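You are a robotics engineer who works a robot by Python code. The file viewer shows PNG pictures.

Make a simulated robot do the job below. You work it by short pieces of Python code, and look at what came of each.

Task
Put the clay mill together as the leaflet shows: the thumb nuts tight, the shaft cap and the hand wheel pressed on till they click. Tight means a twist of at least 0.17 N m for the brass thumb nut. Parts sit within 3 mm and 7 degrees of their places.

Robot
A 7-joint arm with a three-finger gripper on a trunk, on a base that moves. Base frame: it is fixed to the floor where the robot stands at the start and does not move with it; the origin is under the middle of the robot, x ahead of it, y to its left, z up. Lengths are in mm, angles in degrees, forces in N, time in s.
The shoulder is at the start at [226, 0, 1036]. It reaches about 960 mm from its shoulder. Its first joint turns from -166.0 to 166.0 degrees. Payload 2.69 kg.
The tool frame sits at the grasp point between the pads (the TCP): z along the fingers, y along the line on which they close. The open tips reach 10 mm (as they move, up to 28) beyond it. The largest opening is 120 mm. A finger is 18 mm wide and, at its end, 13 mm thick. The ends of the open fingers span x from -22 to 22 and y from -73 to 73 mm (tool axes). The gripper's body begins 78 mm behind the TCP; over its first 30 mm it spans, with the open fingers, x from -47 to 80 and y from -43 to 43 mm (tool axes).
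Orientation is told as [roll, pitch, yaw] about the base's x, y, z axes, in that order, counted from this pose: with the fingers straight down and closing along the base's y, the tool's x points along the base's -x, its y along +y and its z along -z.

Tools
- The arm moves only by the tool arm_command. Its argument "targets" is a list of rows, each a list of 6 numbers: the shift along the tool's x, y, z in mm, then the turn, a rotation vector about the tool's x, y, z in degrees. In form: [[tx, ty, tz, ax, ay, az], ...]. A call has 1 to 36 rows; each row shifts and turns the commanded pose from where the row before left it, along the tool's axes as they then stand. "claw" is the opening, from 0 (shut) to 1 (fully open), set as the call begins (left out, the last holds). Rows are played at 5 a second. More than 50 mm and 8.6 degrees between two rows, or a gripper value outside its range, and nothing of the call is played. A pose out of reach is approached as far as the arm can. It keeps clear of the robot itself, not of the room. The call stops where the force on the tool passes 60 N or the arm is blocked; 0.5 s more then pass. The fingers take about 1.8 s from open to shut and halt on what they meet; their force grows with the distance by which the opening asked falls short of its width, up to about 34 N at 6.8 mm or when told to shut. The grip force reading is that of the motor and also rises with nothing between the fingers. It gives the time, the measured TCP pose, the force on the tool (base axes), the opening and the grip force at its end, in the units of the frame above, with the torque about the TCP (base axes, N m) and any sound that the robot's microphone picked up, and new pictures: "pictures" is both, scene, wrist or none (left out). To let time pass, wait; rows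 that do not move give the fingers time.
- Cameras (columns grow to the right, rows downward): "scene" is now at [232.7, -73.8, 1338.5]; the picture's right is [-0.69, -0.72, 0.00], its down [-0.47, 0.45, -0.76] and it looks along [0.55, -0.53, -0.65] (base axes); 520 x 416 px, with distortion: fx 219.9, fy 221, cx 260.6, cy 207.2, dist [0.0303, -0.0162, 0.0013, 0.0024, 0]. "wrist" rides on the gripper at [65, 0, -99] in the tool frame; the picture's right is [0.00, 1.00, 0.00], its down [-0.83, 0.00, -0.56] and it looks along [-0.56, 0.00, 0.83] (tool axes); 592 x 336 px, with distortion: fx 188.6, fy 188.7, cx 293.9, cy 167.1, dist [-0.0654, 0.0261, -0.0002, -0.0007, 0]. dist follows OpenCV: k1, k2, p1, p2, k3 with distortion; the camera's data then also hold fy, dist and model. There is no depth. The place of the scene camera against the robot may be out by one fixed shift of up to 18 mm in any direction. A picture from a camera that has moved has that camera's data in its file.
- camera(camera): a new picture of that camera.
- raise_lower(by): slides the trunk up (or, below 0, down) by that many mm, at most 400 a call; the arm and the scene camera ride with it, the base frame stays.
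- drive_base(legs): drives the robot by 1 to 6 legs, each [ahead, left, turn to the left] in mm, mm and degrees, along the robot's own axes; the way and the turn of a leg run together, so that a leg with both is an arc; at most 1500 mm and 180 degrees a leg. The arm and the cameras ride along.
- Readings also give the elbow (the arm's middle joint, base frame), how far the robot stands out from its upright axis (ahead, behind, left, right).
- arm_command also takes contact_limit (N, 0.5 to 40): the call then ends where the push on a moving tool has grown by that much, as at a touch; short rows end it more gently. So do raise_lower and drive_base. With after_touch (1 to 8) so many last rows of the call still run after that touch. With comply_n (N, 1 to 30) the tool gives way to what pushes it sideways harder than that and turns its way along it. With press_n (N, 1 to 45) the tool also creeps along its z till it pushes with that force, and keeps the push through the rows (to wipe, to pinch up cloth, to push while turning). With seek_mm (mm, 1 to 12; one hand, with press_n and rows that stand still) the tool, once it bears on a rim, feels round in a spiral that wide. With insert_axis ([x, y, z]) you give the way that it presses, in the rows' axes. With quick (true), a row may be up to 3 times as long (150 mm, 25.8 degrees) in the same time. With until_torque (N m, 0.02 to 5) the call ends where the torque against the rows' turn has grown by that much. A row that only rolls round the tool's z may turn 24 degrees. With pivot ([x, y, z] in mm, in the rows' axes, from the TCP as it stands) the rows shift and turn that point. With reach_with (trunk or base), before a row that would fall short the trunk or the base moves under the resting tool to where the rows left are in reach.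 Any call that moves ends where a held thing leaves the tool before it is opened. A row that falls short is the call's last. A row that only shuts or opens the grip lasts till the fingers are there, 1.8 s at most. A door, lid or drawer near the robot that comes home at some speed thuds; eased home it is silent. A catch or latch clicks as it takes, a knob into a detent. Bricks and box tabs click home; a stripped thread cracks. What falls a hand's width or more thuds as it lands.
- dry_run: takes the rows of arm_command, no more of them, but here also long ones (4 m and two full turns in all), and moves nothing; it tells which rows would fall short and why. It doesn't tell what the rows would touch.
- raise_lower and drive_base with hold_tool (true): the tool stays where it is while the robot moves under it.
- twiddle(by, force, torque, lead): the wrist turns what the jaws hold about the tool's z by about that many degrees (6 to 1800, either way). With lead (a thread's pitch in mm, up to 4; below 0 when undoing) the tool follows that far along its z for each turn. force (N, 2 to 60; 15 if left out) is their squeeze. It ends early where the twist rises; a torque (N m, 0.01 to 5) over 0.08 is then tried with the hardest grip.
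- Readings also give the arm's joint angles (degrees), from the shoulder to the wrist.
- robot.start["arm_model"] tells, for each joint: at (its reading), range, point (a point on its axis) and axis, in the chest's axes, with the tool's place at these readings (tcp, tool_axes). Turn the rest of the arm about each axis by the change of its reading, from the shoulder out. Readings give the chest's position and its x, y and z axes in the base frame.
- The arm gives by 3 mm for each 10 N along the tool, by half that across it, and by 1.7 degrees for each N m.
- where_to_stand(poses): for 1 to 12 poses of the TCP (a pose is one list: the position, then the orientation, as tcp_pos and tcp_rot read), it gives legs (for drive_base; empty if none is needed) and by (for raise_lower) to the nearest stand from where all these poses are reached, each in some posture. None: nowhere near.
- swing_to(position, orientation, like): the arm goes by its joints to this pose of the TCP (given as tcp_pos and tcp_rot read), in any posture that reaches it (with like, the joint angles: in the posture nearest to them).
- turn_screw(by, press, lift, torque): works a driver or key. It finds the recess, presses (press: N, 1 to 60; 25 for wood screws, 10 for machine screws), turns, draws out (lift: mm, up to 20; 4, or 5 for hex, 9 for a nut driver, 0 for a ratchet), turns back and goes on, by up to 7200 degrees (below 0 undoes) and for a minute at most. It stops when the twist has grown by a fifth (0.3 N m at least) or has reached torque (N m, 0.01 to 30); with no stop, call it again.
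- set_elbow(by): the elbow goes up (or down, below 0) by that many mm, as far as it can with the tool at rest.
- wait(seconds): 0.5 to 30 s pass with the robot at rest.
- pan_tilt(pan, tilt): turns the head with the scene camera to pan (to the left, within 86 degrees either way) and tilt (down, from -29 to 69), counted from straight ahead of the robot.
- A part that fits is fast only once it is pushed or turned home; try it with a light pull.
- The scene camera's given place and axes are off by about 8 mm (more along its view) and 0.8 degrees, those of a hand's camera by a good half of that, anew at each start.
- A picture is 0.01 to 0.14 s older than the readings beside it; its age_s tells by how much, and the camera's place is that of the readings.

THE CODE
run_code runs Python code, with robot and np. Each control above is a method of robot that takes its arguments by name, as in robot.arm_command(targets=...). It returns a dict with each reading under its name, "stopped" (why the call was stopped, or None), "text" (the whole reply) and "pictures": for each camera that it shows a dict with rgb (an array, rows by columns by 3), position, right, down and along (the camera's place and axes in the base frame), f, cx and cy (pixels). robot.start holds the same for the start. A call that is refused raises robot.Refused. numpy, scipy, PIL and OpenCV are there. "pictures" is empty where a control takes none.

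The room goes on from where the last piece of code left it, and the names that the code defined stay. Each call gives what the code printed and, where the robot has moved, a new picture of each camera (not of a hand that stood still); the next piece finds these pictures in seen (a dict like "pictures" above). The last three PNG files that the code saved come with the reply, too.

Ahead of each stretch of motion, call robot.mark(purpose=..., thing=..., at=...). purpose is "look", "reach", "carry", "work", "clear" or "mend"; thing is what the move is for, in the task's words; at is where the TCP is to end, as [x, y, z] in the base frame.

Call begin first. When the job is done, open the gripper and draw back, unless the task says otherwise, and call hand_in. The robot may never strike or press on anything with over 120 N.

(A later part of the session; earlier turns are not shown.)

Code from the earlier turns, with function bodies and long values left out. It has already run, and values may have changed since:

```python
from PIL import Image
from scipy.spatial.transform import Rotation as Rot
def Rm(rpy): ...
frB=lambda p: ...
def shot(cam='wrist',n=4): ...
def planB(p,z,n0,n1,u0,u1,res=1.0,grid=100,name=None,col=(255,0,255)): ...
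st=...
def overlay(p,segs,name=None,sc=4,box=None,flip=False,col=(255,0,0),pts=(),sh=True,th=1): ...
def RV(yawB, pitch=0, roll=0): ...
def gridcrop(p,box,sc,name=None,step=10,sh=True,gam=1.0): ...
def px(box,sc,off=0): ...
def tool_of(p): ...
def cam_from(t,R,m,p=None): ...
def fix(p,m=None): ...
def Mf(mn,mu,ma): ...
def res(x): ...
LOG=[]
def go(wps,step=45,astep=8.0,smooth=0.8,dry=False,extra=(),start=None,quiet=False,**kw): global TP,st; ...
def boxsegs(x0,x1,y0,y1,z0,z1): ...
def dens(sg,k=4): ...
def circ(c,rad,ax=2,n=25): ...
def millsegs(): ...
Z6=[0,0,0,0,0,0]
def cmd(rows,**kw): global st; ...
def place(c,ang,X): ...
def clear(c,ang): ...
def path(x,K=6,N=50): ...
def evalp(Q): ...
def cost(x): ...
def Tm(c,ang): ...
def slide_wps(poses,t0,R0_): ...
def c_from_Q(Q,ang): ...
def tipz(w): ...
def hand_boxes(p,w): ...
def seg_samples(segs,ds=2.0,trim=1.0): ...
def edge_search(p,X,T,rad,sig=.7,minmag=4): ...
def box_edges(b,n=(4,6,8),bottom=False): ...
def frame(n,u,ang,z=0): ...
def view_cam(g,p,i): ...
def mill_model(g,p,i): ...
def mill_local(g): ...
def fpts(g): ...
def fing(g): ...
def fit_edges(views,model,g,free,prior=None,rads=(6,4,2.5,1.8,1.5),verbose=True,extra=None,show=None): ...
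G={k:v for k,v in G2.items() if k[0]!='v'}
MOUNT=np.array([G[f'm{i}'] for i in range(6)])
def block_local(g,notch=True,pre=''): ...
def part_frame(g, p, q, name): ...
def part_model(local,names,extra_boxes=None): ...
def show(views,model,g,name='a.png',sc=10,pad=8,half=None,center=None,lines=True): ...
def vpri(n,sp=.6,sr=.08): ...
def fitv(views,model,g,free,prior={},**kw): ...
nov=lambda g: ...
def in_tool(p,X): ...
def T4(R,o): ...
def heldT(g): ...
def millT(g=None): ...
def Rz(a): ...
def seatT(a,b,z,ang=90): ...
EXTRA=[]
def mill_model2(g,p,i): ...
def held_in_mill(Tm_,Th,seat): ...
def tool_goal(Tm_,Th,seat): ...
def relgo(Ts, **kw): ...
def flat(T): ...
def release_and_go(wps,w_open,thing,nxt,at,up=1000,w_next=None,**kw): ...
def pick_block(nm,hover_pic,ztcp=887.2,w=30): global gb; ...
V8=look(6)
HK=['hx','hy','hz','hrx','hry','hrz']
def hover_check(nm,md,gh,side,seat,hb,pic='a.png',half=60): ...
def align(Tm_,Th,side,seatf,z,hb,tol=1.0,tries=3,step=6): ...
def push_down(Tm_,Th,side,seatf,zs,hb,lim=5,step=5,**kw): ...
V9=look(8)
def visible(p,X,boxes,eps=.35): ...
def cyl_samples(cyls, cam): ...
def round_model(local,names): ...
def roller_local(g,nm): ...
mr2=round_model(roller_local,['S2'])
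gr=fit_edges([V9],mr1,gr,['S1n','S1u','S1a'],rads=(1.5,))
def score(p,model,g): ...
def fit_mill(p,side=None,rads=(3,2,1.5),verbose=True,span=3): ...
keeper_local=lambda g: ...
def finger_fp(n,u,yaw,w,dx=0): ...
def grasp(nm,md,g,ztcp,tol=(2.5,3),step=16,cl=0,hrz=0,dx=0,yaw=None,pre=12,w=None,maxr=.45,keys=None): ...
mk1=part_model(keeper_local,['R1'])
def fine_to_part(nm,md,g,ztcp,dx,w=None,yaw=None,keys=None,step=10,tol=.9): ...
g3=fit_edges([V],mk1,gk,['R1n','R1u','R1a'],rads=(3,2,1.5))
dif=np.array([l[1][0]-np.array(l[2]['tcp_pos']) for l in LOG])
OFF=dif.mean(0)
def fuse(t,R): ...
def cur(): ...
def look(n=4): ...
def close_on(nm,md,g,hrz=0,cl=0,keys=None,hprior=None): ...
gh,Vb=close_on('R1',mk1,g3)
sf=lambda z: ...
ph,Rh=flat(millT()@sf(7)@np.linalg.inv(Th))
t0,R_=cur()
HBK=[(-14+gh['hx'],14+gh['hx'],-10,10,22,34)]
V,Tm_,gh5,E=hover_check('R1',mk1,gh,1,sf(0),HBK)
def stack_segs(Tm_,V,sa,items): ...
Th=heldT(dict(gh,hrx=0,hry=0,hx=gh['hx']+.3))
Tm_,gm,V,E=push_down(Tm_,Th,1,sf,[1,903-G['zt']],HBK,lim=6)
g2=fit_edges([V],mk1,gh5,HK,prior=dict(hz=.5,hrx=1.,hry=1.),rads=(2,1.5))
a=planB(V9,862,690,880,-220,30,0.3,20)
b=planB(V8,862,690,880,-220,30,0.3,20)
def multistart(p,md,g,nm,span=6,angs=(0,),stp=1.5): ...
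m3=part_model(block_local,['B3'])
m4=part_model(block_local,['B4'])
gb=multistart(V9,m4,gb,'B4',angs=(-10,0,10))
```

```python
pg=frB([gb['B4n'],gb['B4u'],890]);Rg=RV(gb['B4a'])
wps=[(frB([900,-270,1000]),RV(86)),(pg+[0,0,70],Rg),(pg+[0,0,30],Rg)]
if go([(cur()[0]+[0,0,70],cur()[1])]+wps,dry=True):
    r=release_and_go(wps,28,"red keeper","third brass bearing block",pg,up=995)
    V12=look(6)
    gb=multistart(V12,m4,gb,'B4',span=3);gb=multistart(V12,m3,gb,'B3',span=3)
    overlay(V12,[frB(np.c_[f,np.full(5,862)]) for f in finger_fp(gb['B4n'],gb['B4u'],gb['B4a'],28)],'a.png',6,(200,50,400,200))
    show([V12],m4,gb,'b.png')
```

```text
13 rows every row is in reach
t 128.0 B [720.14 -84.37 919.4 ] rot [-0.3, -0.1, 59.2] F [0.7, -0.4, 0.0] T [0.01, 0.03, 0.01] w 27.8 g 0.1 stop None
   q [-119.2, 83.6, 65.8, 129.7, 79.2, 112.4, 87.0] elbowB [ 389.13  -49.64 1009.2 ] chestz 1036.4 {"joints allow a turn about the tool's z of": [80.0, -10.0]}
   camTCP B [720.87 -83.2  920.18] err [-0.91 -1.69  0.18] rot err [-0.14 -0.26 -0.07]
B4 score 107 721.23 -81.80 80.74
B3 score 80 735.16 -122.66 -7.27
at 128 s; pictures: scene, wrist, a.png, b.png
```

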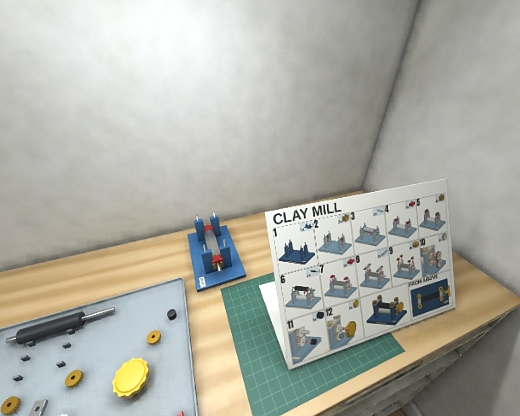

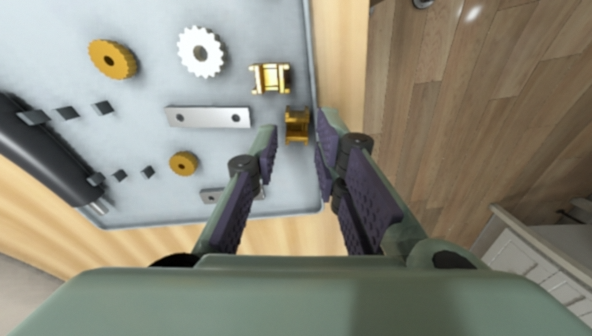

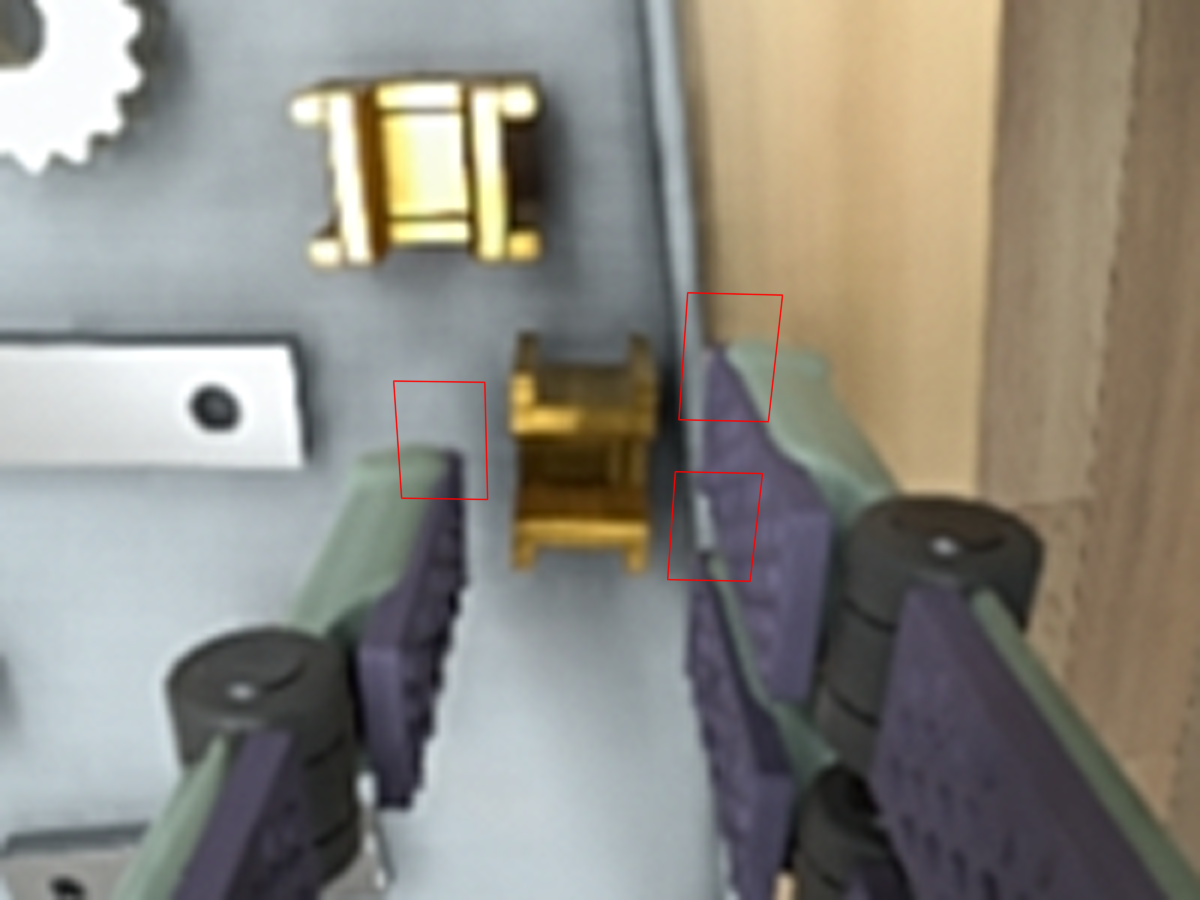

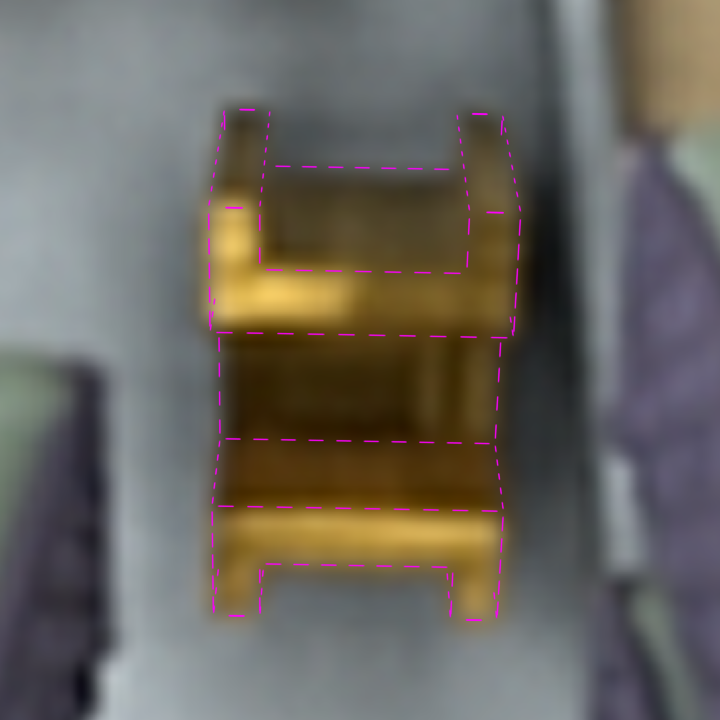

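```python
gh,Va,Vb=grasp('B4',m4,gb,890.5,step=14)
Th=heldT(dict(gh,hrx=0,hry=0))
sf=lambda z:seatT(-G['D'],0,G['zt']+z)
ph,Rh=flat(millT()@sf(7)@np.linalg.inv(Th))
t0,R_=cur()
robot.mark(purpose="carry",thing="brass bearing block",at=list(ph-[0,0,38]))
wps=[(t0+[0,0,35],R_),(frB([800,-150,975]),R_),(frB([1060,-370,1015]),RV(88)),(ph+[0,0,36],Rh),(ph,Rh)]
if go(wps,dry=True):
    r=go(wps,smooth=.6)
    EXTRA+= [(sa*G['D']-9.7,sa*G['D']+9.7,-14.2,14.2,G['zb'],907) for sa in (-1,1)]
    HBB=[(-15+gh['hx'],15+gh['hx'],-10,10,gh['hz']-22,gh['hz']+.5)]
    V,Tm_,gh5,E=hover_check('B4',m4,gh,-1,sf(0),HBB)
```

```text
t 129.9 B [722.64 -80.67 892.3 ] rot [-0.1, -0.2, 58.8] F [0.2, -0.3, 1.1] T [0.02, -0.01, 0.02] w 27.8 g 0.1 stop stopped in row 3: the force on the tool changed by as much as was asked; the commanded pose now lies on the row's line, as far along as the tool got
   q [-119.4, 80.1, 69.0, 130.5, 84.1, 112.2, 88.3] elbowB [389.88 -52.57 988.2 ] chestz 1036.3 {"joints allow a turn about the tool's z of": [80.0, -20.0], 'stopped in row 3': "the force on the tool changed by as much as was asked; the commanded pose now lies on the row's line, as far along as the tool got"}
   camTCP B [723.15 -79.99 893.33] err [1.92 1.81 2.83] rot err [ 0.02 -0.19 -0.06]
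n 154 med|r| 0.20 B4n=721.46(0.06) B4u=-81.20(0.08) B4a=80.86(0.29)
part in tool [ 1.54  1.58 39.33] fit 0.25
Traceback (most recent call last):
  File "code66", line 2, in <module>
    gh,Va,Vb=grasp('B4',m4,gb,890.5,step=14)
             ~~~~~^^^^^^^^^^^^^^^^^^^^^^^^^^
  File "code57", line 8, in grasp
    show([Va],md,g3,'a.png',pad=25);raise RuntimeError('part not where expected')
                                    ^^^^^^^^^^^^^^^^^^^^^^^^^^^^^^^^^^^^^^^^^^^^^
RuntimeError: part not where expected
at 130 s; pictures: scene, wrist, a.png
```

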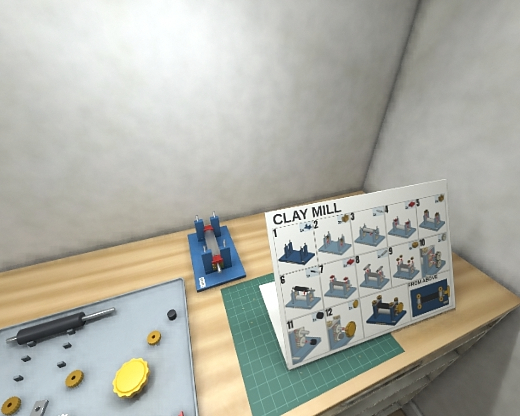

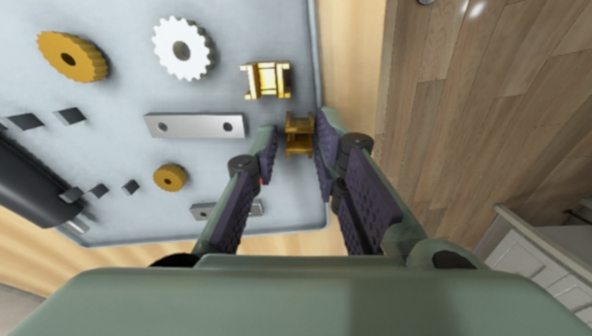

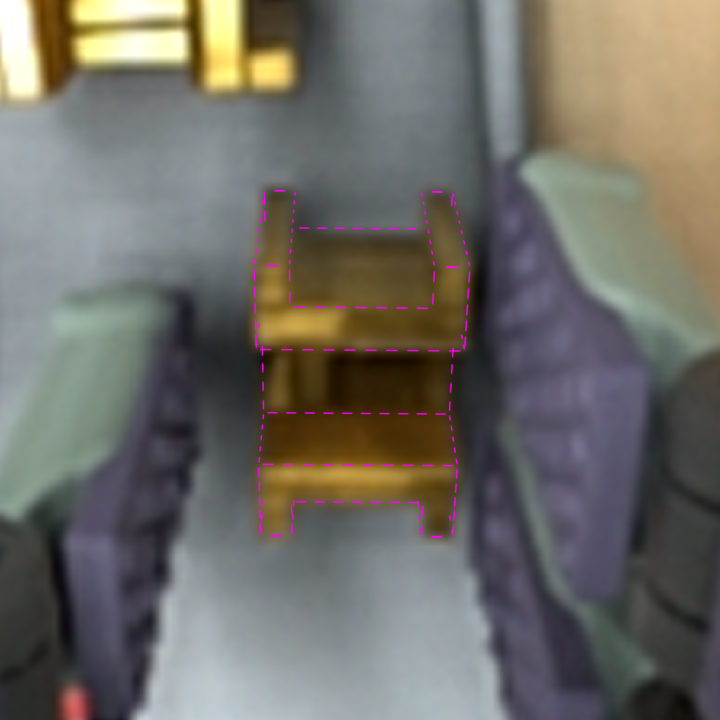

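```python
r=cmd([[1.2,.6,-.6,0,0,0]])
gh,Vb=close_on('B4',m4,gb)
Th=heldT(dict(gh,hrx=0,hry=0))
sf=lambda z:seatT(-G['D'],0,G['zt']+z)
ph,Rh=flat(millT()@sf(7)@np.linalg.inv(Th))
t0,R_=cur()
robot.mark(purpose="carry",thing="brass bearing block",at=list(ph-[0,0,38]))
wps=[(t0+[0,0,35],R_),(frB([800,-150,975]),R_),(frB([1060,-370,1020]),RV(88)),(ph+[0,0,36],Rh),(ph,Rh)]
if abs(st['width']-19.2)<1 and go(wps,dry=True):
    r=go(wps,smooth=.6)
    EXTRA+= [(sa*G['D']-9.7,sa*G['D']+9.7,-14.2,14.2,G['zb'],907) for sa in (-1,1)]
    HBB=[(-15+gh['hx'],15+gh['hx'],-10,10,gh['hz']-22,gh['hz']+.5)]
    V,Tm_,gh5,E=hover_check('B4',m4,gh,-1,sf(0),HBB)
    overlay(V,stack_segs(Tm_,V,1,[(G['zb'],G['zb']+22),(G['zb']+22,G['zb']+31.5)]),'b.png',9,(390,70,490,160))
```

```text
t 130.4 B [721.88 -81.73 893.6 ] rot [-0.2, -0.2, 58.8] F [-0.9, 0.0, 0.6] T [0.06, 0.03, -0.01] w 27.8 g 0.0 stop None
   q [-119.5, 80.1, 68.9, 130.7, 83.9, 112.2, 88.1] elbowB [389.88 -52.57 988.2 ] chestz 1036.3 {"joints allow a turn about the tool's z of": [80.0, -10.0]}
part in tool [ 0.51  1.53 40.25]
t 131.6 B [721.66 -81.71 893.7 ] rot [-0.2, -0.2, 58.8] F [-0.1, 0.6, 0.0] T [0.02, 0.02, -0.01] w 19.0 g 34.0 stop None
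   q [-119.5, 80.2, 68.9, 130.7, 83.8, 112.2, 88.1] elbowB [389.88 -52.57 988.2 ] chestz 1036.4 {'mean force': [-0.08, 0.01, 0.19], "joints allow a turn about the tool's z of": [80.0, -10.0]}
n 128 med|r| 0.21 hx=0.42(0.22) hy=-0.21(0.15) hz=40.19(0.35) hrx=-0.07(0.47) hry=0.26(0.47) hrz=0.12(0.38)
14 rows every row is in reach
t 135.0 B [1129.97 -447.38  984.2 ] rot [0.3, 0.1, 68.1] F [0.2, 0.6, -0.8] T [-0.03, -0.02, 0.02] w 19.0 g 33.6 stop None
   q [-31.0, 110.4, 89.4, 70.1, 70.7, 97.6, 48.9] elbowB [ 841.91 -240.53 1162.2 ] chestz 1037.4 {"joints allow a turn about the tool's z of": [120.0, -220.0]}
   camTCP B [1130.63 -446.92  984.67] err [-0.38 -0.07 -0.85] rot err [ 0.07  0.34 -0.06]
mill fit 153: 1064.83 -447.53 -179.83 dz -0.72
n 118 med|r| 0.25 hx=0.19(0.19) hy=-0.12(0.14) hz=40.22(0.28) hrx=0.08(0.40) hry=0.27(0.39) hrz=0.06(0.40)
held part vs seat: xyz [-0.22 -0.15  5.4 ] rot [-0.26  0.26 -0.09]
at 135 s; pictures: scene, wrist, a.png, b.png
```

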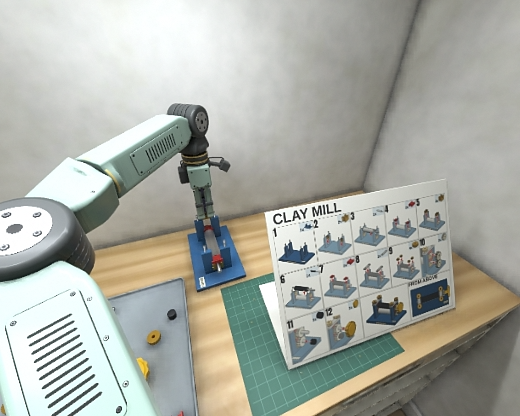

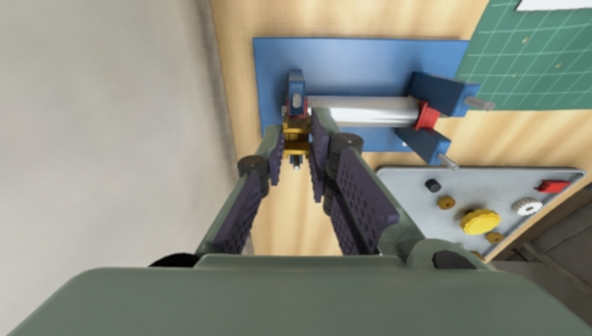

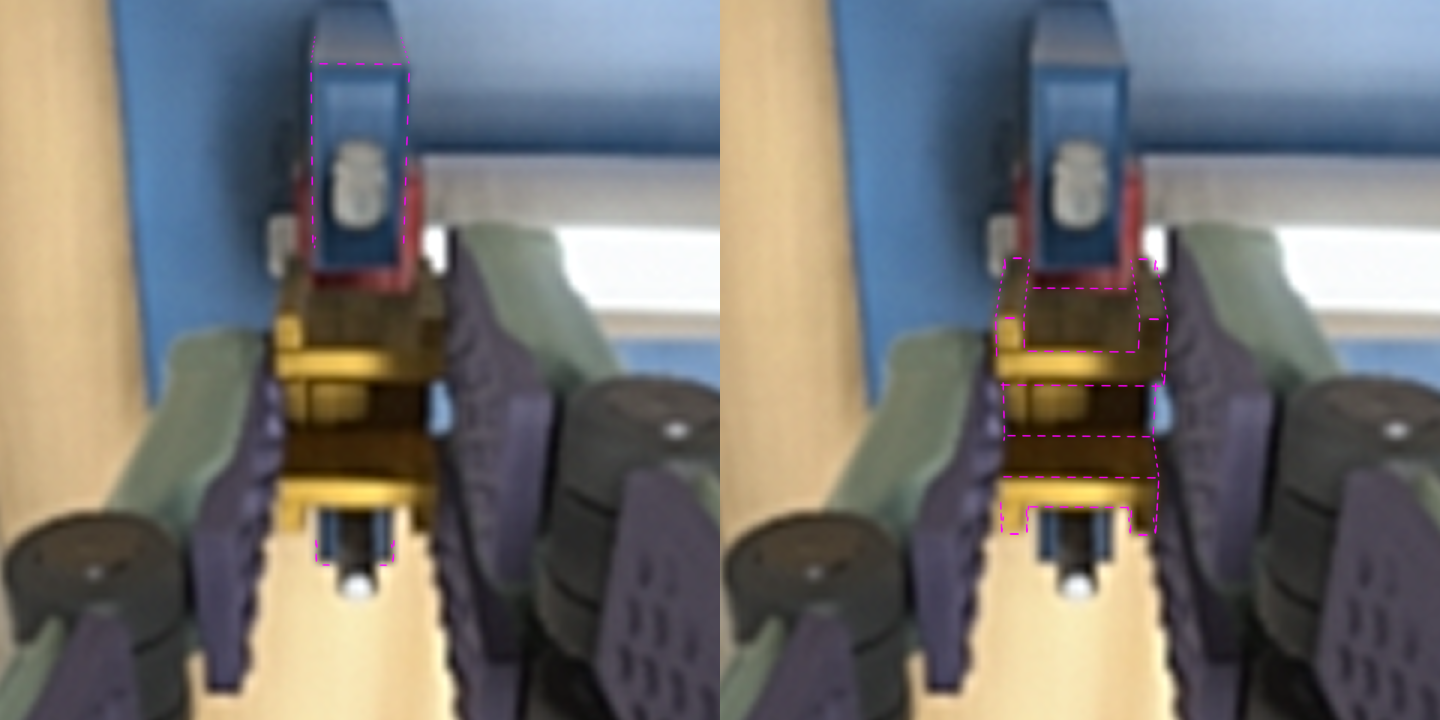

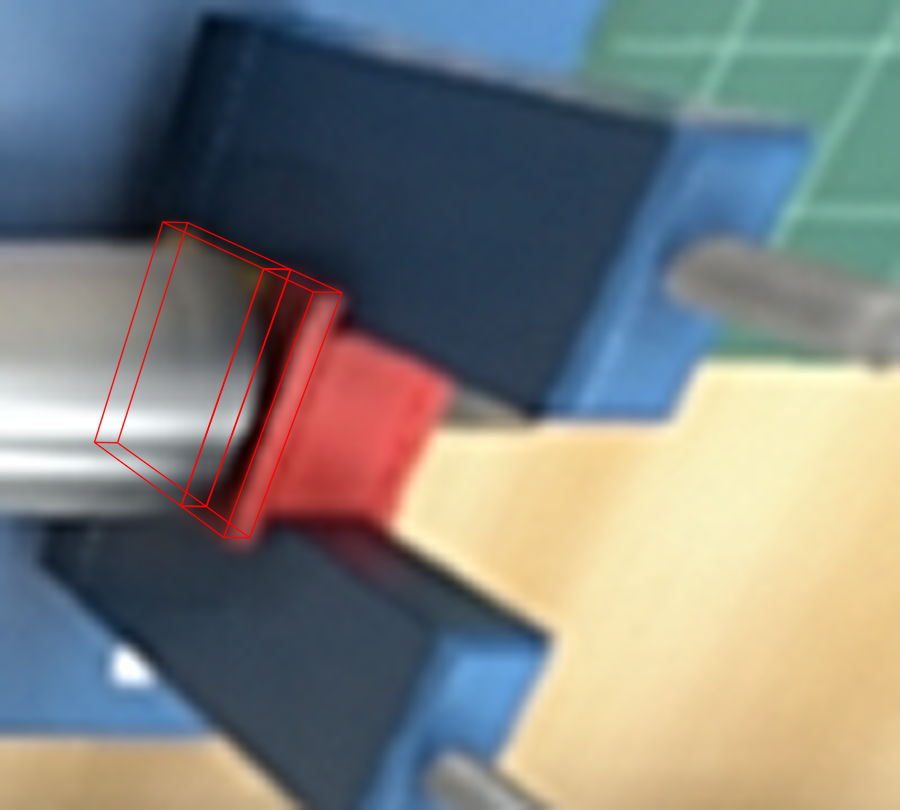

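```python
Th=heldT(dict(gh,hrx=0,hry=0,hx=gh['hx']+.2))
Tm_,gm,V,E=push_down(Tm_,Th,-1,sf,[2,903-G['zt']],HBB,lim=6)
V['held']='B4';g2=fit_edges([V],m4,gh5,HK,prior=dict(hz=.5,hrx=1.,hry=1.),rads=(2,1.5))
show([V],m4,g2,'a.png',half=70,center=(297,135))
pg=frB([gb['B3n'],gb['B3u'],891]);Rg=RV(gb['B3a']+180)
wps=[(frB([1000,-330,1010]),RV(120)),(frB([800,-170,985]),Rg),(pg+[0,0,65],Rg),(pg+[0,0,30],Rg)]
go([(cur()[0]+[0,0,70],cur()[1])]+wps+[(pg,Rg)],dry=True)
```

```text
t 137.6 B [1129.64 -448.16  946.3 ] rot [-0.2, 0.1, 68.0] F [0.3, 0.7, 0.5] T [0.04, -0.02, -0.01] w 19.0 g 34.0 stop stopped in row 9: the force on the tool changed by as much as was asked; the commanded pose now lies on the row's line, as far along as the tool got
   q [-32.4, 107.7, 90.8, 73.8, 72.7, 94.0, 47.4] elbowB [ 845.11 -231.36 1145.6 ] chestz 1037.3 {"joints allow a turn about the tool's z of": [120.0, -220.0], 'stopped in row 9': "the force on the tool changed by as much as was asked; the commanded pose now lies on the row's line, as far along as the tool got"}
   camTCP B [1130.36 -446.51  947.24] err [-0.08  0.24  3.33] rot err [-0.16 -0.13 -0.03]
mill fit 186: 1064.58 -447.73 -179.75 dz -0.57
held part vs seat: xyz [ -0.23   0.34 -31.85] rot [ 0.23 -0.11 -0.11]
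n 109 med|r| 0.18 hx=0.44(0.31) hy=-0.26(0.17) hz=40.16(0.41) hrx=0.37(0.54) hry=0.28(0.64) hrz=0.41(0.39)
15 rows every row is in reach
at 138 s; pictures: scene, wrist, a.png
```

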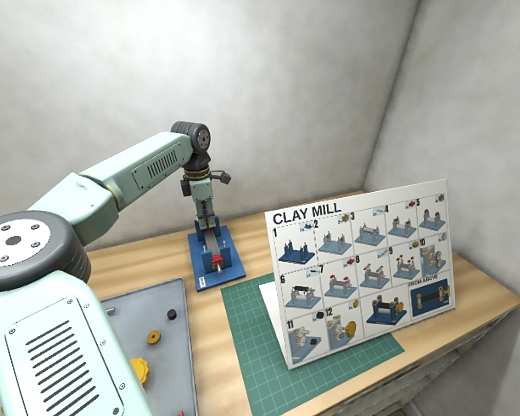

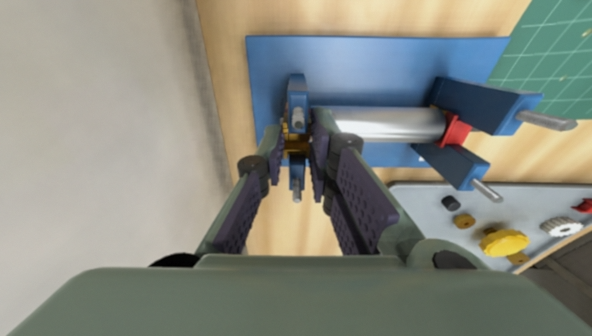

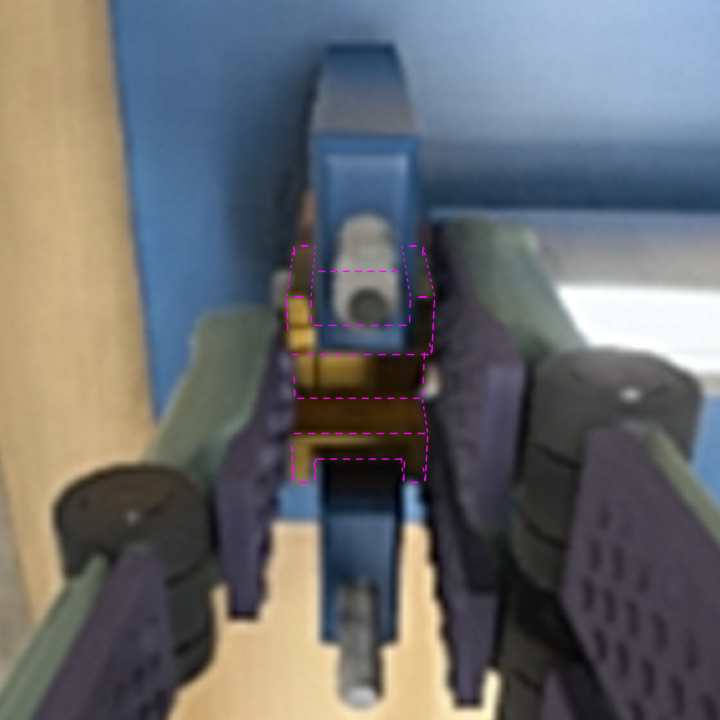

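```python
gb['B3a']+=180
r=release_and_go(wps,28,"brass bearing block","fourth brass bearing block",pg,up=998)
V13=look(6)
gb=multistart(V13,m3,gb,'B3',span=3)
overlay(V13,[frB(np.c_[f,np.full(5,862)]) for f in finger_fp(gb['B3n'],gb['B3u'],gb['B3a'],28,2)],'a.png',6,(200,50,400,200))
show([V13],m3,gb,'b.png');
```

```text
t 141.7 B [ 735.4  -125.88  919.  ] rot [-0.3, -0.1, 151.0] F [0.3, 0.5, 0.2] T [-0.03, -0.02, -0.01] w 27.6 g 0.1 stop None
   q [-119.4, 95.5, 70.1, 133.9, 72.2, 100.5, -10.6] elbowB [ 390.63  -48.82 1080.4 ] chestz 1033.6 {"joints allow a turn about the tool's z of": [180.0, 0.0]}
   camTCP B [ 735.69 -125.14  919.99] err [ 0.52 -2.48 -1.01] rot err [ 0.25 -0.04  0.18]
B3 score 114 734.90 -122.06 173.12
at 142 s; pictures: scene, wrist, a.png, b.png
```

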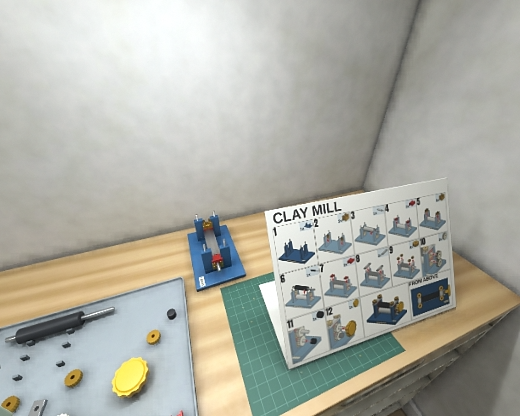

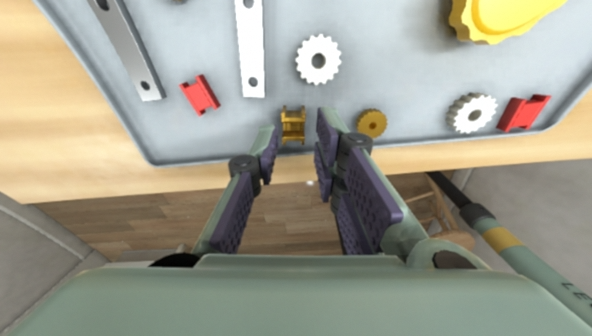

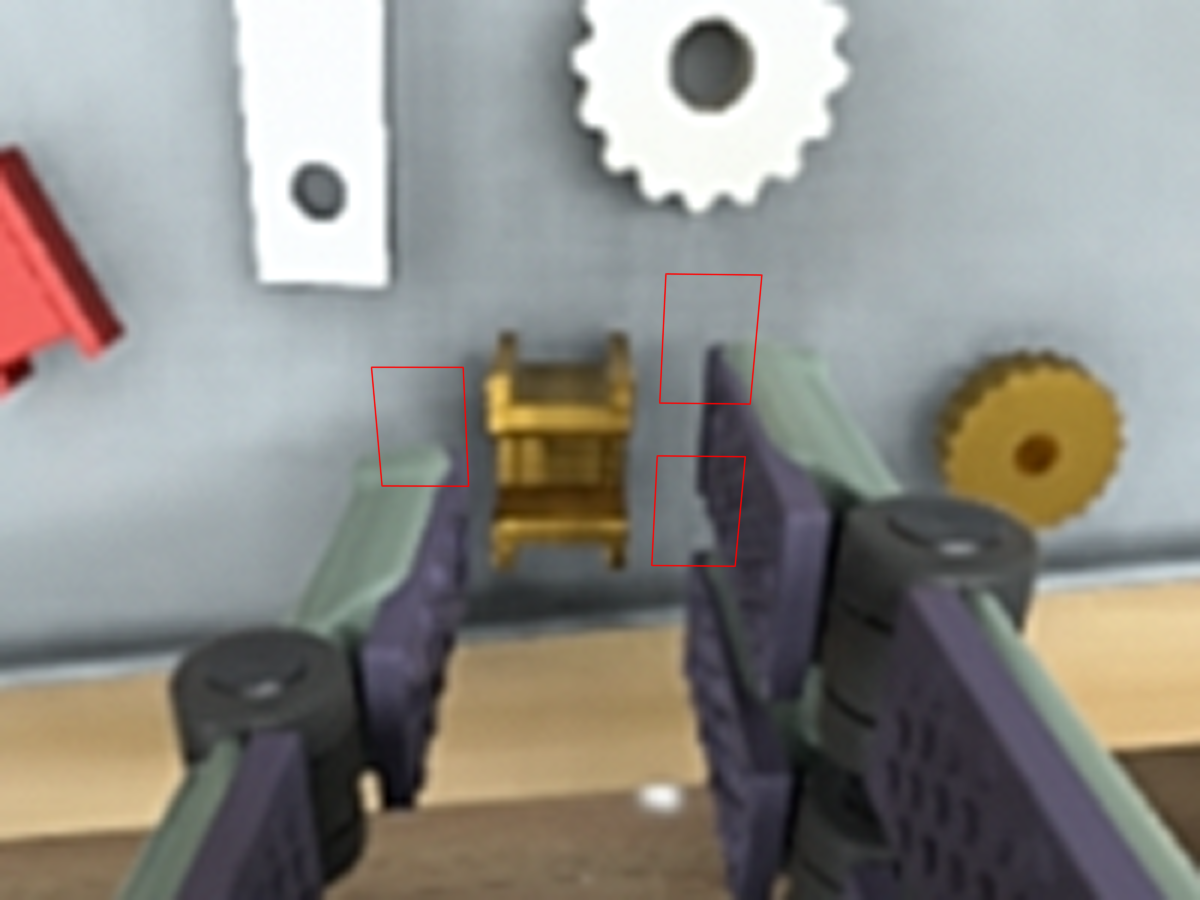

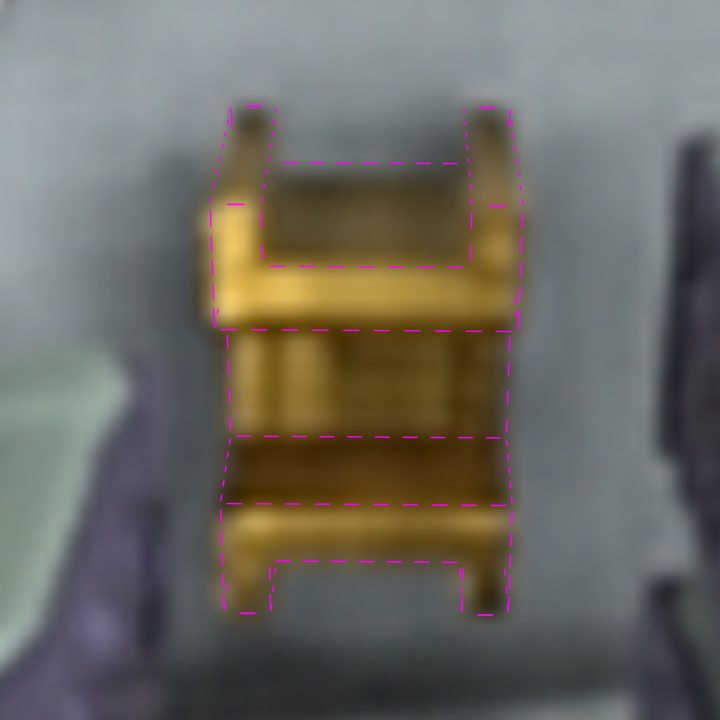

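```python
gh,Va,Vb=grasp('B3',m3,gb,888.5,step=14,dx=2,pre=24,tol=(3,3.3))
Th=heldT(dict(gh,hrx=0,hry=0))
sf=lambda z:seatT(G['D'],0,G['zt']+z)
ph,Rh=flat(millT()@sf(7)@np.linalg.inv(Th))
t0,R_=cur()
robot.mark(purpose="carry",thing="brass bearing block",at=list(ph-[0,0,38]))
wps=[(t0+[0,0,35],R_),(frB([800,-190,975]),RV(160)),(frB([960,-385,1018]),RV(100)),(ph+[0,0,36],Rh),(ph,Rh)]
if abs(st['width']-19.2)<1 and go(wps,dry=True):
    r=go(wps,smooth=.6)
    EXTRA+= [(-G['D']-9.7,-G['D']+9.7,-14.2,14.2,G['zb'],929)]
    HBB=[(-15+gh['hx'],15+gh['hx'],-10,10,gh['hz']-22,gh['hz']+.5)]
    V,Tm_,gh5,E=hover_check('B3',m3,gh,1,sf(0),HBB)
```

```text
t 143.6 B [ 735.76 -121.42  887.9 ] rot [-0.1, 0.3, 150.9] F [0.9, -0.9, 0.7] T [0.0, 0.04, 0.02] w 27.6 g 0.0 stop None
   q [-119.5, 90.5, 74.4, 135.3, 78.6, 100.3, -10.4] elbowB [ 388.69  -49.61 1051.1 ] chestz 1038.6 {"joints allow a turn about the tool's z of": [180.0, -10.0]}
   camTCP B [ 736.93 -120.82  888.44] err [ 0.04  1.48 -0.06] rot err [-0.12 -0.33 -0.26]
n 141 med|r| 0.19 B3n=735.07(0.10) B3u=-121.53(0.06) B3a=172.84(0.30)
part in tool [-1.96  0.96 34.42] fit 0.25
t 144.6 B [ 735.8  -121.51  887.9 ] rot [-0.1, 0.3, 150.9] F [-0.7, 0.3, 0.5] T [0.02, 0.0, 0.01] w 19.5 g 34.5 stop None
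   q [-119.5, 90.5, 74.4, 135.3, 78.6, 100.3, -10.4] elbowB [ 388.69  -49.61 1051.1 ] chestz 1038.6 {'mean force': [-0.17, -0.29, -0.1], "joints allow a turn about the tool's z of": [180.0, -10.0]}
n 133 med|r| 0.25 hx=-2.13(0.24) hy=-0.28(0.16) hz=34.53(0.34) hrx=-0.15(0.49) hry=0.40(0.49) hrz=-0.21(0.38)
13 rows every row is in reach
t 147.7 B [ 999.97 -447.28  979.7 ] rot [0.2, 0.0, 68.6] F [0.3, -0.2, -0.7] T [0.0, -0.01, -0.02] w 19.5 g 34.0 stop None
   q [-47.0, 108.5, 77.9, 102.6, 69.0, 97.3, 30.0] elbowB [ 792.28 -155.86 1157.  ] chestz 1036.7 {"joints allow a turn about the tool's z of": [140.0, -210.0]}
   camTCP B [1001.16 -447.16  980.29] err [1.85 2.7  0.43] rot err [-0.    0.17  0.07]
mill fit 168: 1065.23 -447.49 -179.63 dz 0.11
n 139 med|r| 0.26 hx=-2.34(0.20) hy=-0.10(0.13) hz=34.60(0.27) hrx=-0.29(0.38) hry=0.55(0.38) hrz=-0.03(0.32)
held part vs seat: xyz [-3.03  1.8   7.47] rot [-0.38  0.47  0.09]
at 148 s; pictures: scene, wrist, a.png
```

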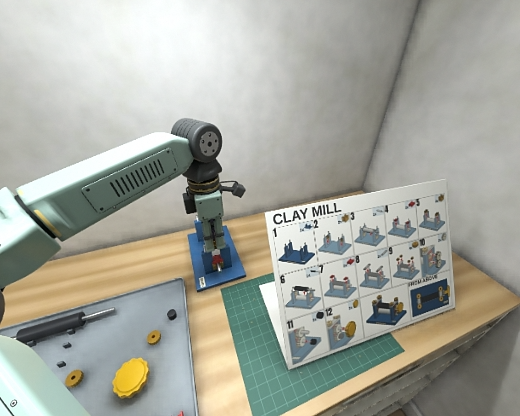

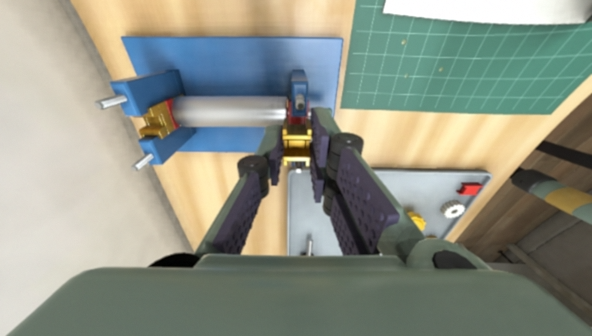

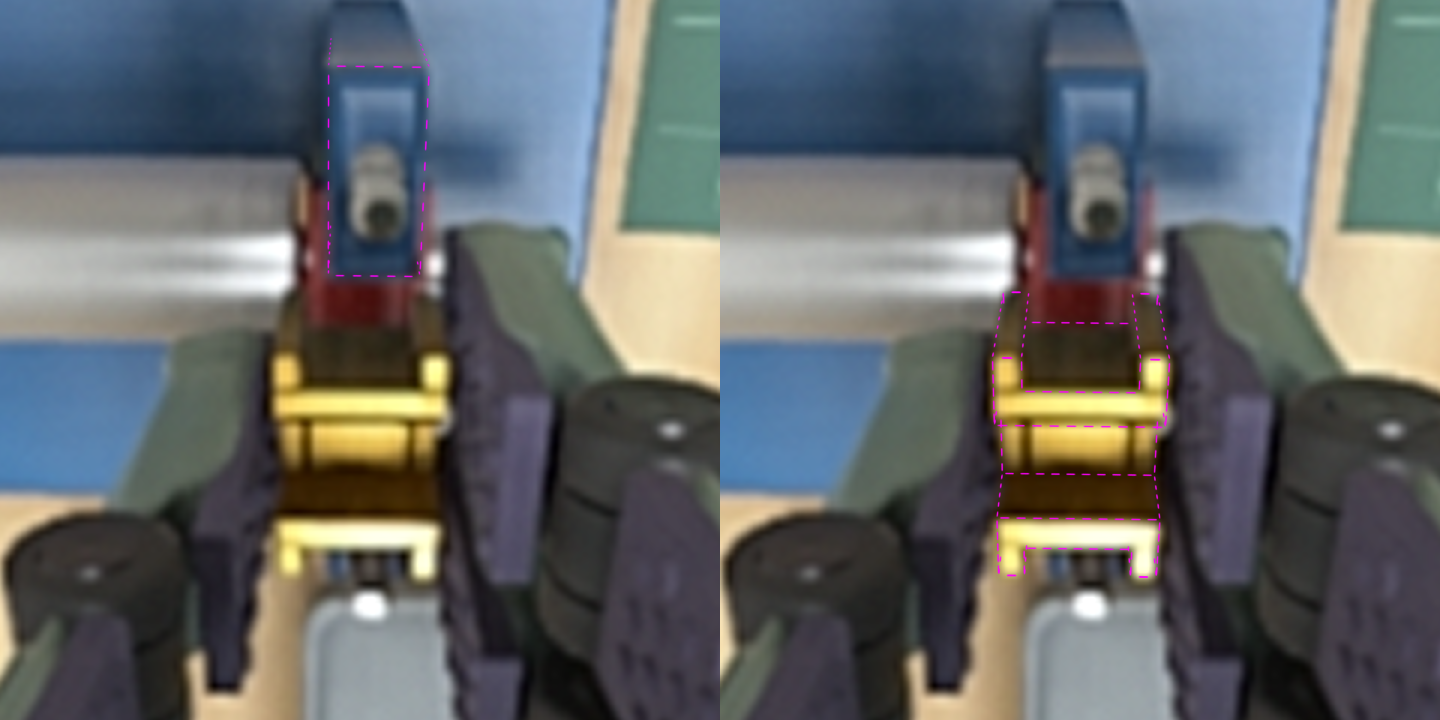

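```python
def soft(T,dead=.7):
    # small sideways corrections overshoot by most of a millimetre: ask a little less
    T=T.copy()
    for k,d_ in ((0,dead),(1,.25)): T[k,3]=np.sign(T[k,3])*max(abs(T[k,3])-d_,abs(T[k,3])*.45)
    return T
def align(Tm_,Th,side,seatf,z,hb,tol=1.0,tries=3,step=6):
    for k in range(tries):
        relgo([soft(tool_goal(Tm_,Th,seatf(z)))],step=step,contact_limit=4,quiet=True)
        V=look(3);V['hb']=hb;Tm_,gm=fit_mill(V,side,verbose=False)
        E=held_in_mill(Tm_,Th,seatf(0))
        if st['stopped']: print(st['stopped']);break
        if np.abs(E[:2,3]).max()<tol: break
    return Tm_,gm,V,E
def push_down(Tm_,Th,side,seatf,zs,hb,lim=5,step=5,**kw):
    r=relgo([soft(tool_goal(Tm_,Th,seatf(z))) for z in zs],step=step,smooth=.2,contact_limit=lim,**kw)
    V=look(3);V['hb']=hb;Tm_,gm=fit_mill(V,side,verbose=False)
    E=held_in_mill(Tm_,Th,seatf(0));return Tm_,gm,V,E
Th=heldT(dict(gh,hrx=0,hry=0,hx=gh['hx']+.2))
Tm_,gm,V,E=align(Tm_,Th,1,sf,3,HBB,tol=1.4)
Tm_,gm,V,E=push_down(Tm_,Th,1,sf,[1,903-G['zt']],HBB,lim=6)
if abs(E[2,3]+31.8)<1.5:
    pg=frB([gr['S2n'],gr['S2u'],888]);Rg=RV(89.6)
    r=release_and_go([(frB([980,-200,1000]),Rg),(pg+[0,0,70],Rg),(pg+[0,0,38],Rg)],28,"brass bearing block","black roller",pg,w_next=42,up=995)
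    V14=look(6)
    gr=fit_edges([V14],mr2,gr,['S2n','S2u','S2a'],rads=(4,3,2,1.5))
    show([V14],mr2,gr,'a.png',half=110,center=(297,110))
```

```text
mill fit 161: 1065.11 -447.84 -179.53 dz 0.12
held part vs seat: xyz [-0.14 -0.68  2.03] rot [-0.09 -0.01 -0.1 ]
t 150.8 B [ 996.93 -450.44  941.1 ] rot [0.2, 0.0, 68.7] F [0.3, 1.4, 1.0] T [0.01, -0.07, -0.02] w 19.5 g 33.9 stop stopped in row 8: the force on the tool changed by as much as was asked; the commanded pose now lies on the row's line, as far along as the tool got
   q [-47.2, 106.0, 81.0, 105.6, 72.0, 94.1, 28.5] elbowB [ 794.42 -154.23 1139.9 ] chestz 1036.6 {"joints allow a turn about the tool's z of": [140.0, -200.0], 'stopped in row 8': "the force on the tool changed by as much as was asked; the commanded pose now lies on the row's line, as far along as the tool got"}
   camTCP B [ 998.13 -450.3   941.65] err [-0.59 -0.06  4.24] rot err [ 0.02  0.19 -0.15]
mill fit 196: 1064.52 -447.95 -179.62 dz 0.65
held part vs seat: xyz [ -0.    -0.39 -30.56] rot [-0.13 -0.03 -0.07]
t 154.1 B [966.17 -88.4  930.8 ] rot [-0.1, -0.1, 68.0] F [0.2, -0.6, 0.2] T [0.04, 0.01, 0.0] w 41.4 g 0.0 stop None
   q [-83.1, 99.5, 80.0, 95.2, 79.7, 98.8, 75.7] elbowB [ 616.2   -33.72 1108.  ] chestz 1037.7 {"joints allow a turn about the tool's z of": [90.0, -190.0]}
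   camTCP B [967.07 -87.63 931.52] err [-1.34 -0.5   5.52] rot err [ 0.02 -0.12  0.33]
n 148 med|r| 0.31 S2n=969.67(0.07) S2u=-87.27(0.10) S2a=89.64(0.08)
at 154 s; pictures: scene, wrist, a.png
```

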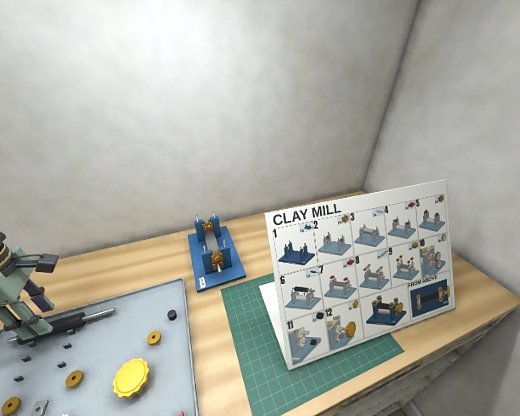

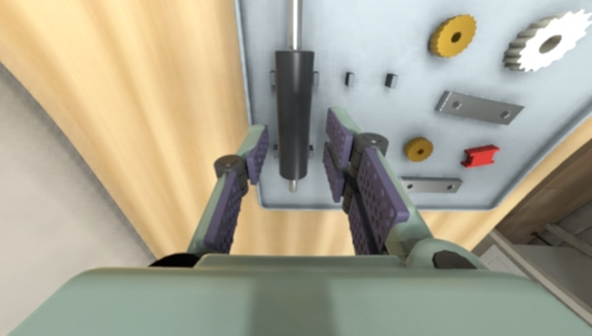

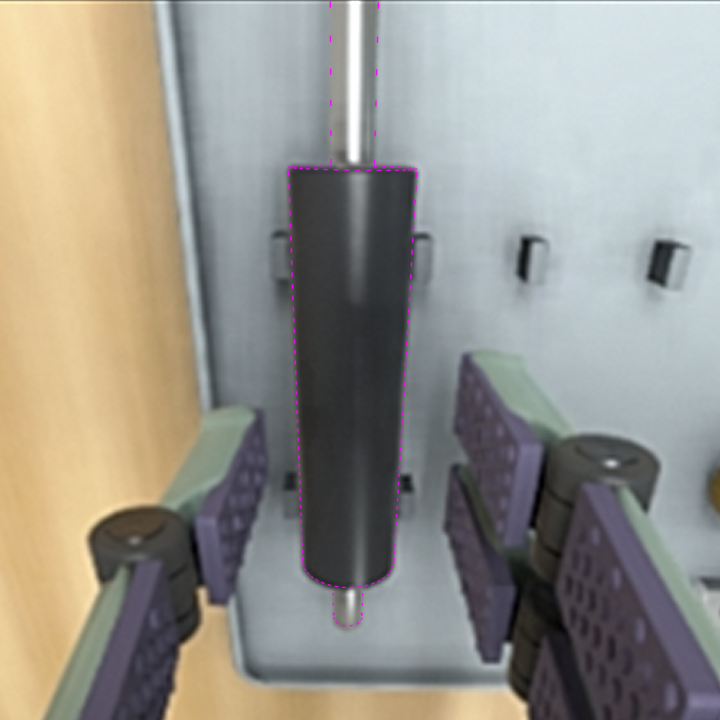

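```python
gh,Va,Vb=grasp('S2',mr2,gr,888.5,tol=(4,3.5),hrz=180,w=38,pre=25,dx=2)
Th=heldT(dict(gh,hrx=0))
sf=lambda z:seatT(0,0,z,180)
G.update(mn=1064.7,mu=-447.4)
ph,Rh=flat(millT()@sf(953)@np.linalg.inv(Th))
t0,R_=cur()
wps=[(t0+[0,0,50],R_),(frB([1000,-220,1000]),RV(62)),(frB([1050,-400,1012]),RV(8)),(ph+[0,0,36],Rh),(ph,Rh)]
robot.mark(purpose="carry",thing="black roller",at=list(ph-[0,0,30]))
if go(wps,dry=True):
    r=go(wps,smooth=.6)
    EXTRA+= [(G['D']-9.7,G['D']+9.7,-14.2,14.2,G['zb'],929)]
    HBR=[(-57,56,-16,16,4,36),(-80,120,-6,6,14,26)]
    V,Tm_,gh5,E=hover_check('S2',mr2,gh,None,sf(0),HBR,half=110)
```

```text
t 156.3 B [969.9  -88.84 884.8 ] rot [-0.1, -0.2, 67.6] F [-0.8, 0.5, 0.0] T [0.02, -0.01, 0.01] w 37.7 g 0.0 stop None
   q [-83.2, 96.3, 83.6, 97.1, 83.1, 95.5, 75.3] elbowB [ 613.04  -31.76 1080.9 ] chestz 1037.7 {"joints allow a turn about the tool's z of": [90.0, -250.0]}
   camTCP B [970.24 -89.   885.  ] err [ 0.58  0.27 -3.5 ] rot err [ 0.08 -0.16 -0.15]
n 99 med|r| 0.29 S2n=970.31(0.06) S2u=-87.12(0.08) S2a=89.54(0.09)
part in tool [-1.84 -0.03 15.84] fit 0.4
t 157.6 B [969.81 -88.87 884.8 ] rot [-0.1, -0.2, 67.6] F [-0.4, -0.1, 0.3] T [0.01, 0.02, 0.01] w 29.1 g 34.2 stop None
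   q [-83.2, 96.3, 83.6, 97.1, 83.1, 95.5, 75.3] elbowB [ 613.04  -31.76 1080.9 ] chestz 1037.7 {'mean force': [-0.09, 0.21, -0.17], "joints allow a turn about the tool's z of": [90.0, -250.0]}
n 96 med|r| 0.29 hx=-1.96(0.12) hy=-0.21(0.07) hz=16.15(0.33) hrx=0.00(0.70) hry=-0.19(0.44) hrz=179.98(0.08)
13 rows every row is in reach
t 160.6 B [1062.73 -446.72  969.1 ] rot [-0.3, 0.1, -21.6] F [-1.0, 0.2, -3.4] T [0.02, -0.03, 0.02] w 29.1 g 33.7 stop None
   q [-40.3, 103.4, 78.8, 90.0, 76.1, 100.6, 126.5] elbowB [ 825.73 -185.27 1129.5 ] chestz 1037.8 {"joints allow a turn about the tool's z of": [40.0, -300.0]}
   camTCP B [1063.07 -445.74  969.43] err [0.28 1.46 0.27] rot err [-0.25  0.21  0.19]
mill fit 107: 1064.71 -447.48 -179.66 dz -0.65
n 96 med|r| 0.32 hx=-2.06(0.09) hy=0.25(0.07) hz=16.33(0.26) hrx=0.00(0.50) hry=-0.65(0.33) hrz=180.64(0.10)
held part vs seat: xyz [  0.41   1.91 952.45] rot [-0.32 -0.56  0.72]
at 161 s; pictures: scene, wrist, a.png
```

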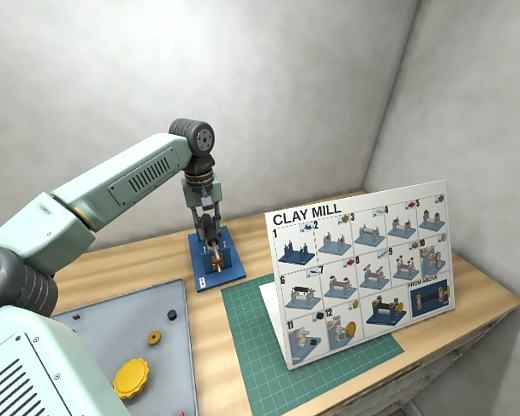

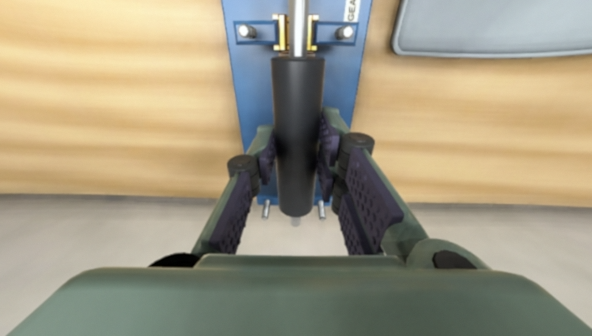

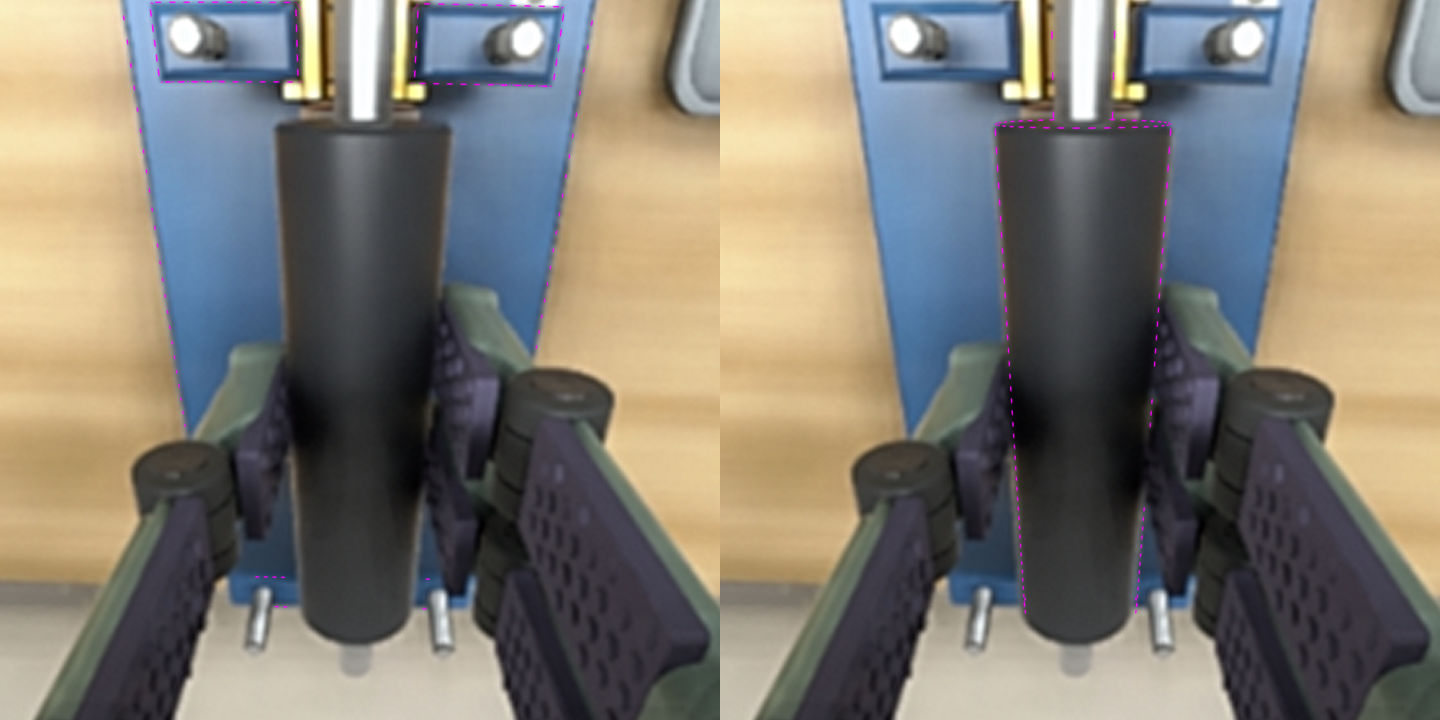

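```python
Th=heldT(dict(gh,hrx=0,hry=0))
Tm_,gm,V,E=align(Tm_,Th,None,sf,946,HBR,tol=1.3,step=7)
Tm_,gm,V,E=push_down(Tm_,Th,None,sf,[943,917],HBR,lim=6)
show([V],mill_model2,gm,'b.png',half=130,center=(297,130));
```

```text
mill fit 108: 1064.31 -446.88 -179.73 dz -0.68
held part vs seat: xyz [  0.28  -0.05 946.59] rot [-0.06  0.13  0.11]
t 163.2 B [1061.2  -449.07  940.6 ] rot [0.5, -0.2, -21.8] F [0.8, 0.3, -2.2] T [0.02, -0.01, 0.02] w 29.1 g 33.7 stop stopped in row 6: the force on the tool changed by as much as was asked; the commanded pose now lies on the row's line, as far along as the tool got
   q [-40.4, 101.6, 81.1, 92.3, 78.3, 98.6, 125.5] elbowB [ 827.32 -178.8  1113.9 ] chestz 1037.7 {"joints allow a turn about the tool's z of": [40.0, -300.0], 'stopped in row 6': "the force on the tool changed by as much as was asked; the commanded pose now lies on the row's line, as far along as the tool got"}
   camTCP B [1061.87 -448.86  940.81] err [-0.61 -2.15  6.98] rot err [ 0.4  -0.39 -0.11]
mill fit 80: 1062.48 -448.22 -179.67 dz -1.00
held part vs seat: xyz [  1.42  -0.72 923.66] rot [ 0.48 -0.25 -0.17]
at 163 s; pictures: scene, wrist, b.png
```

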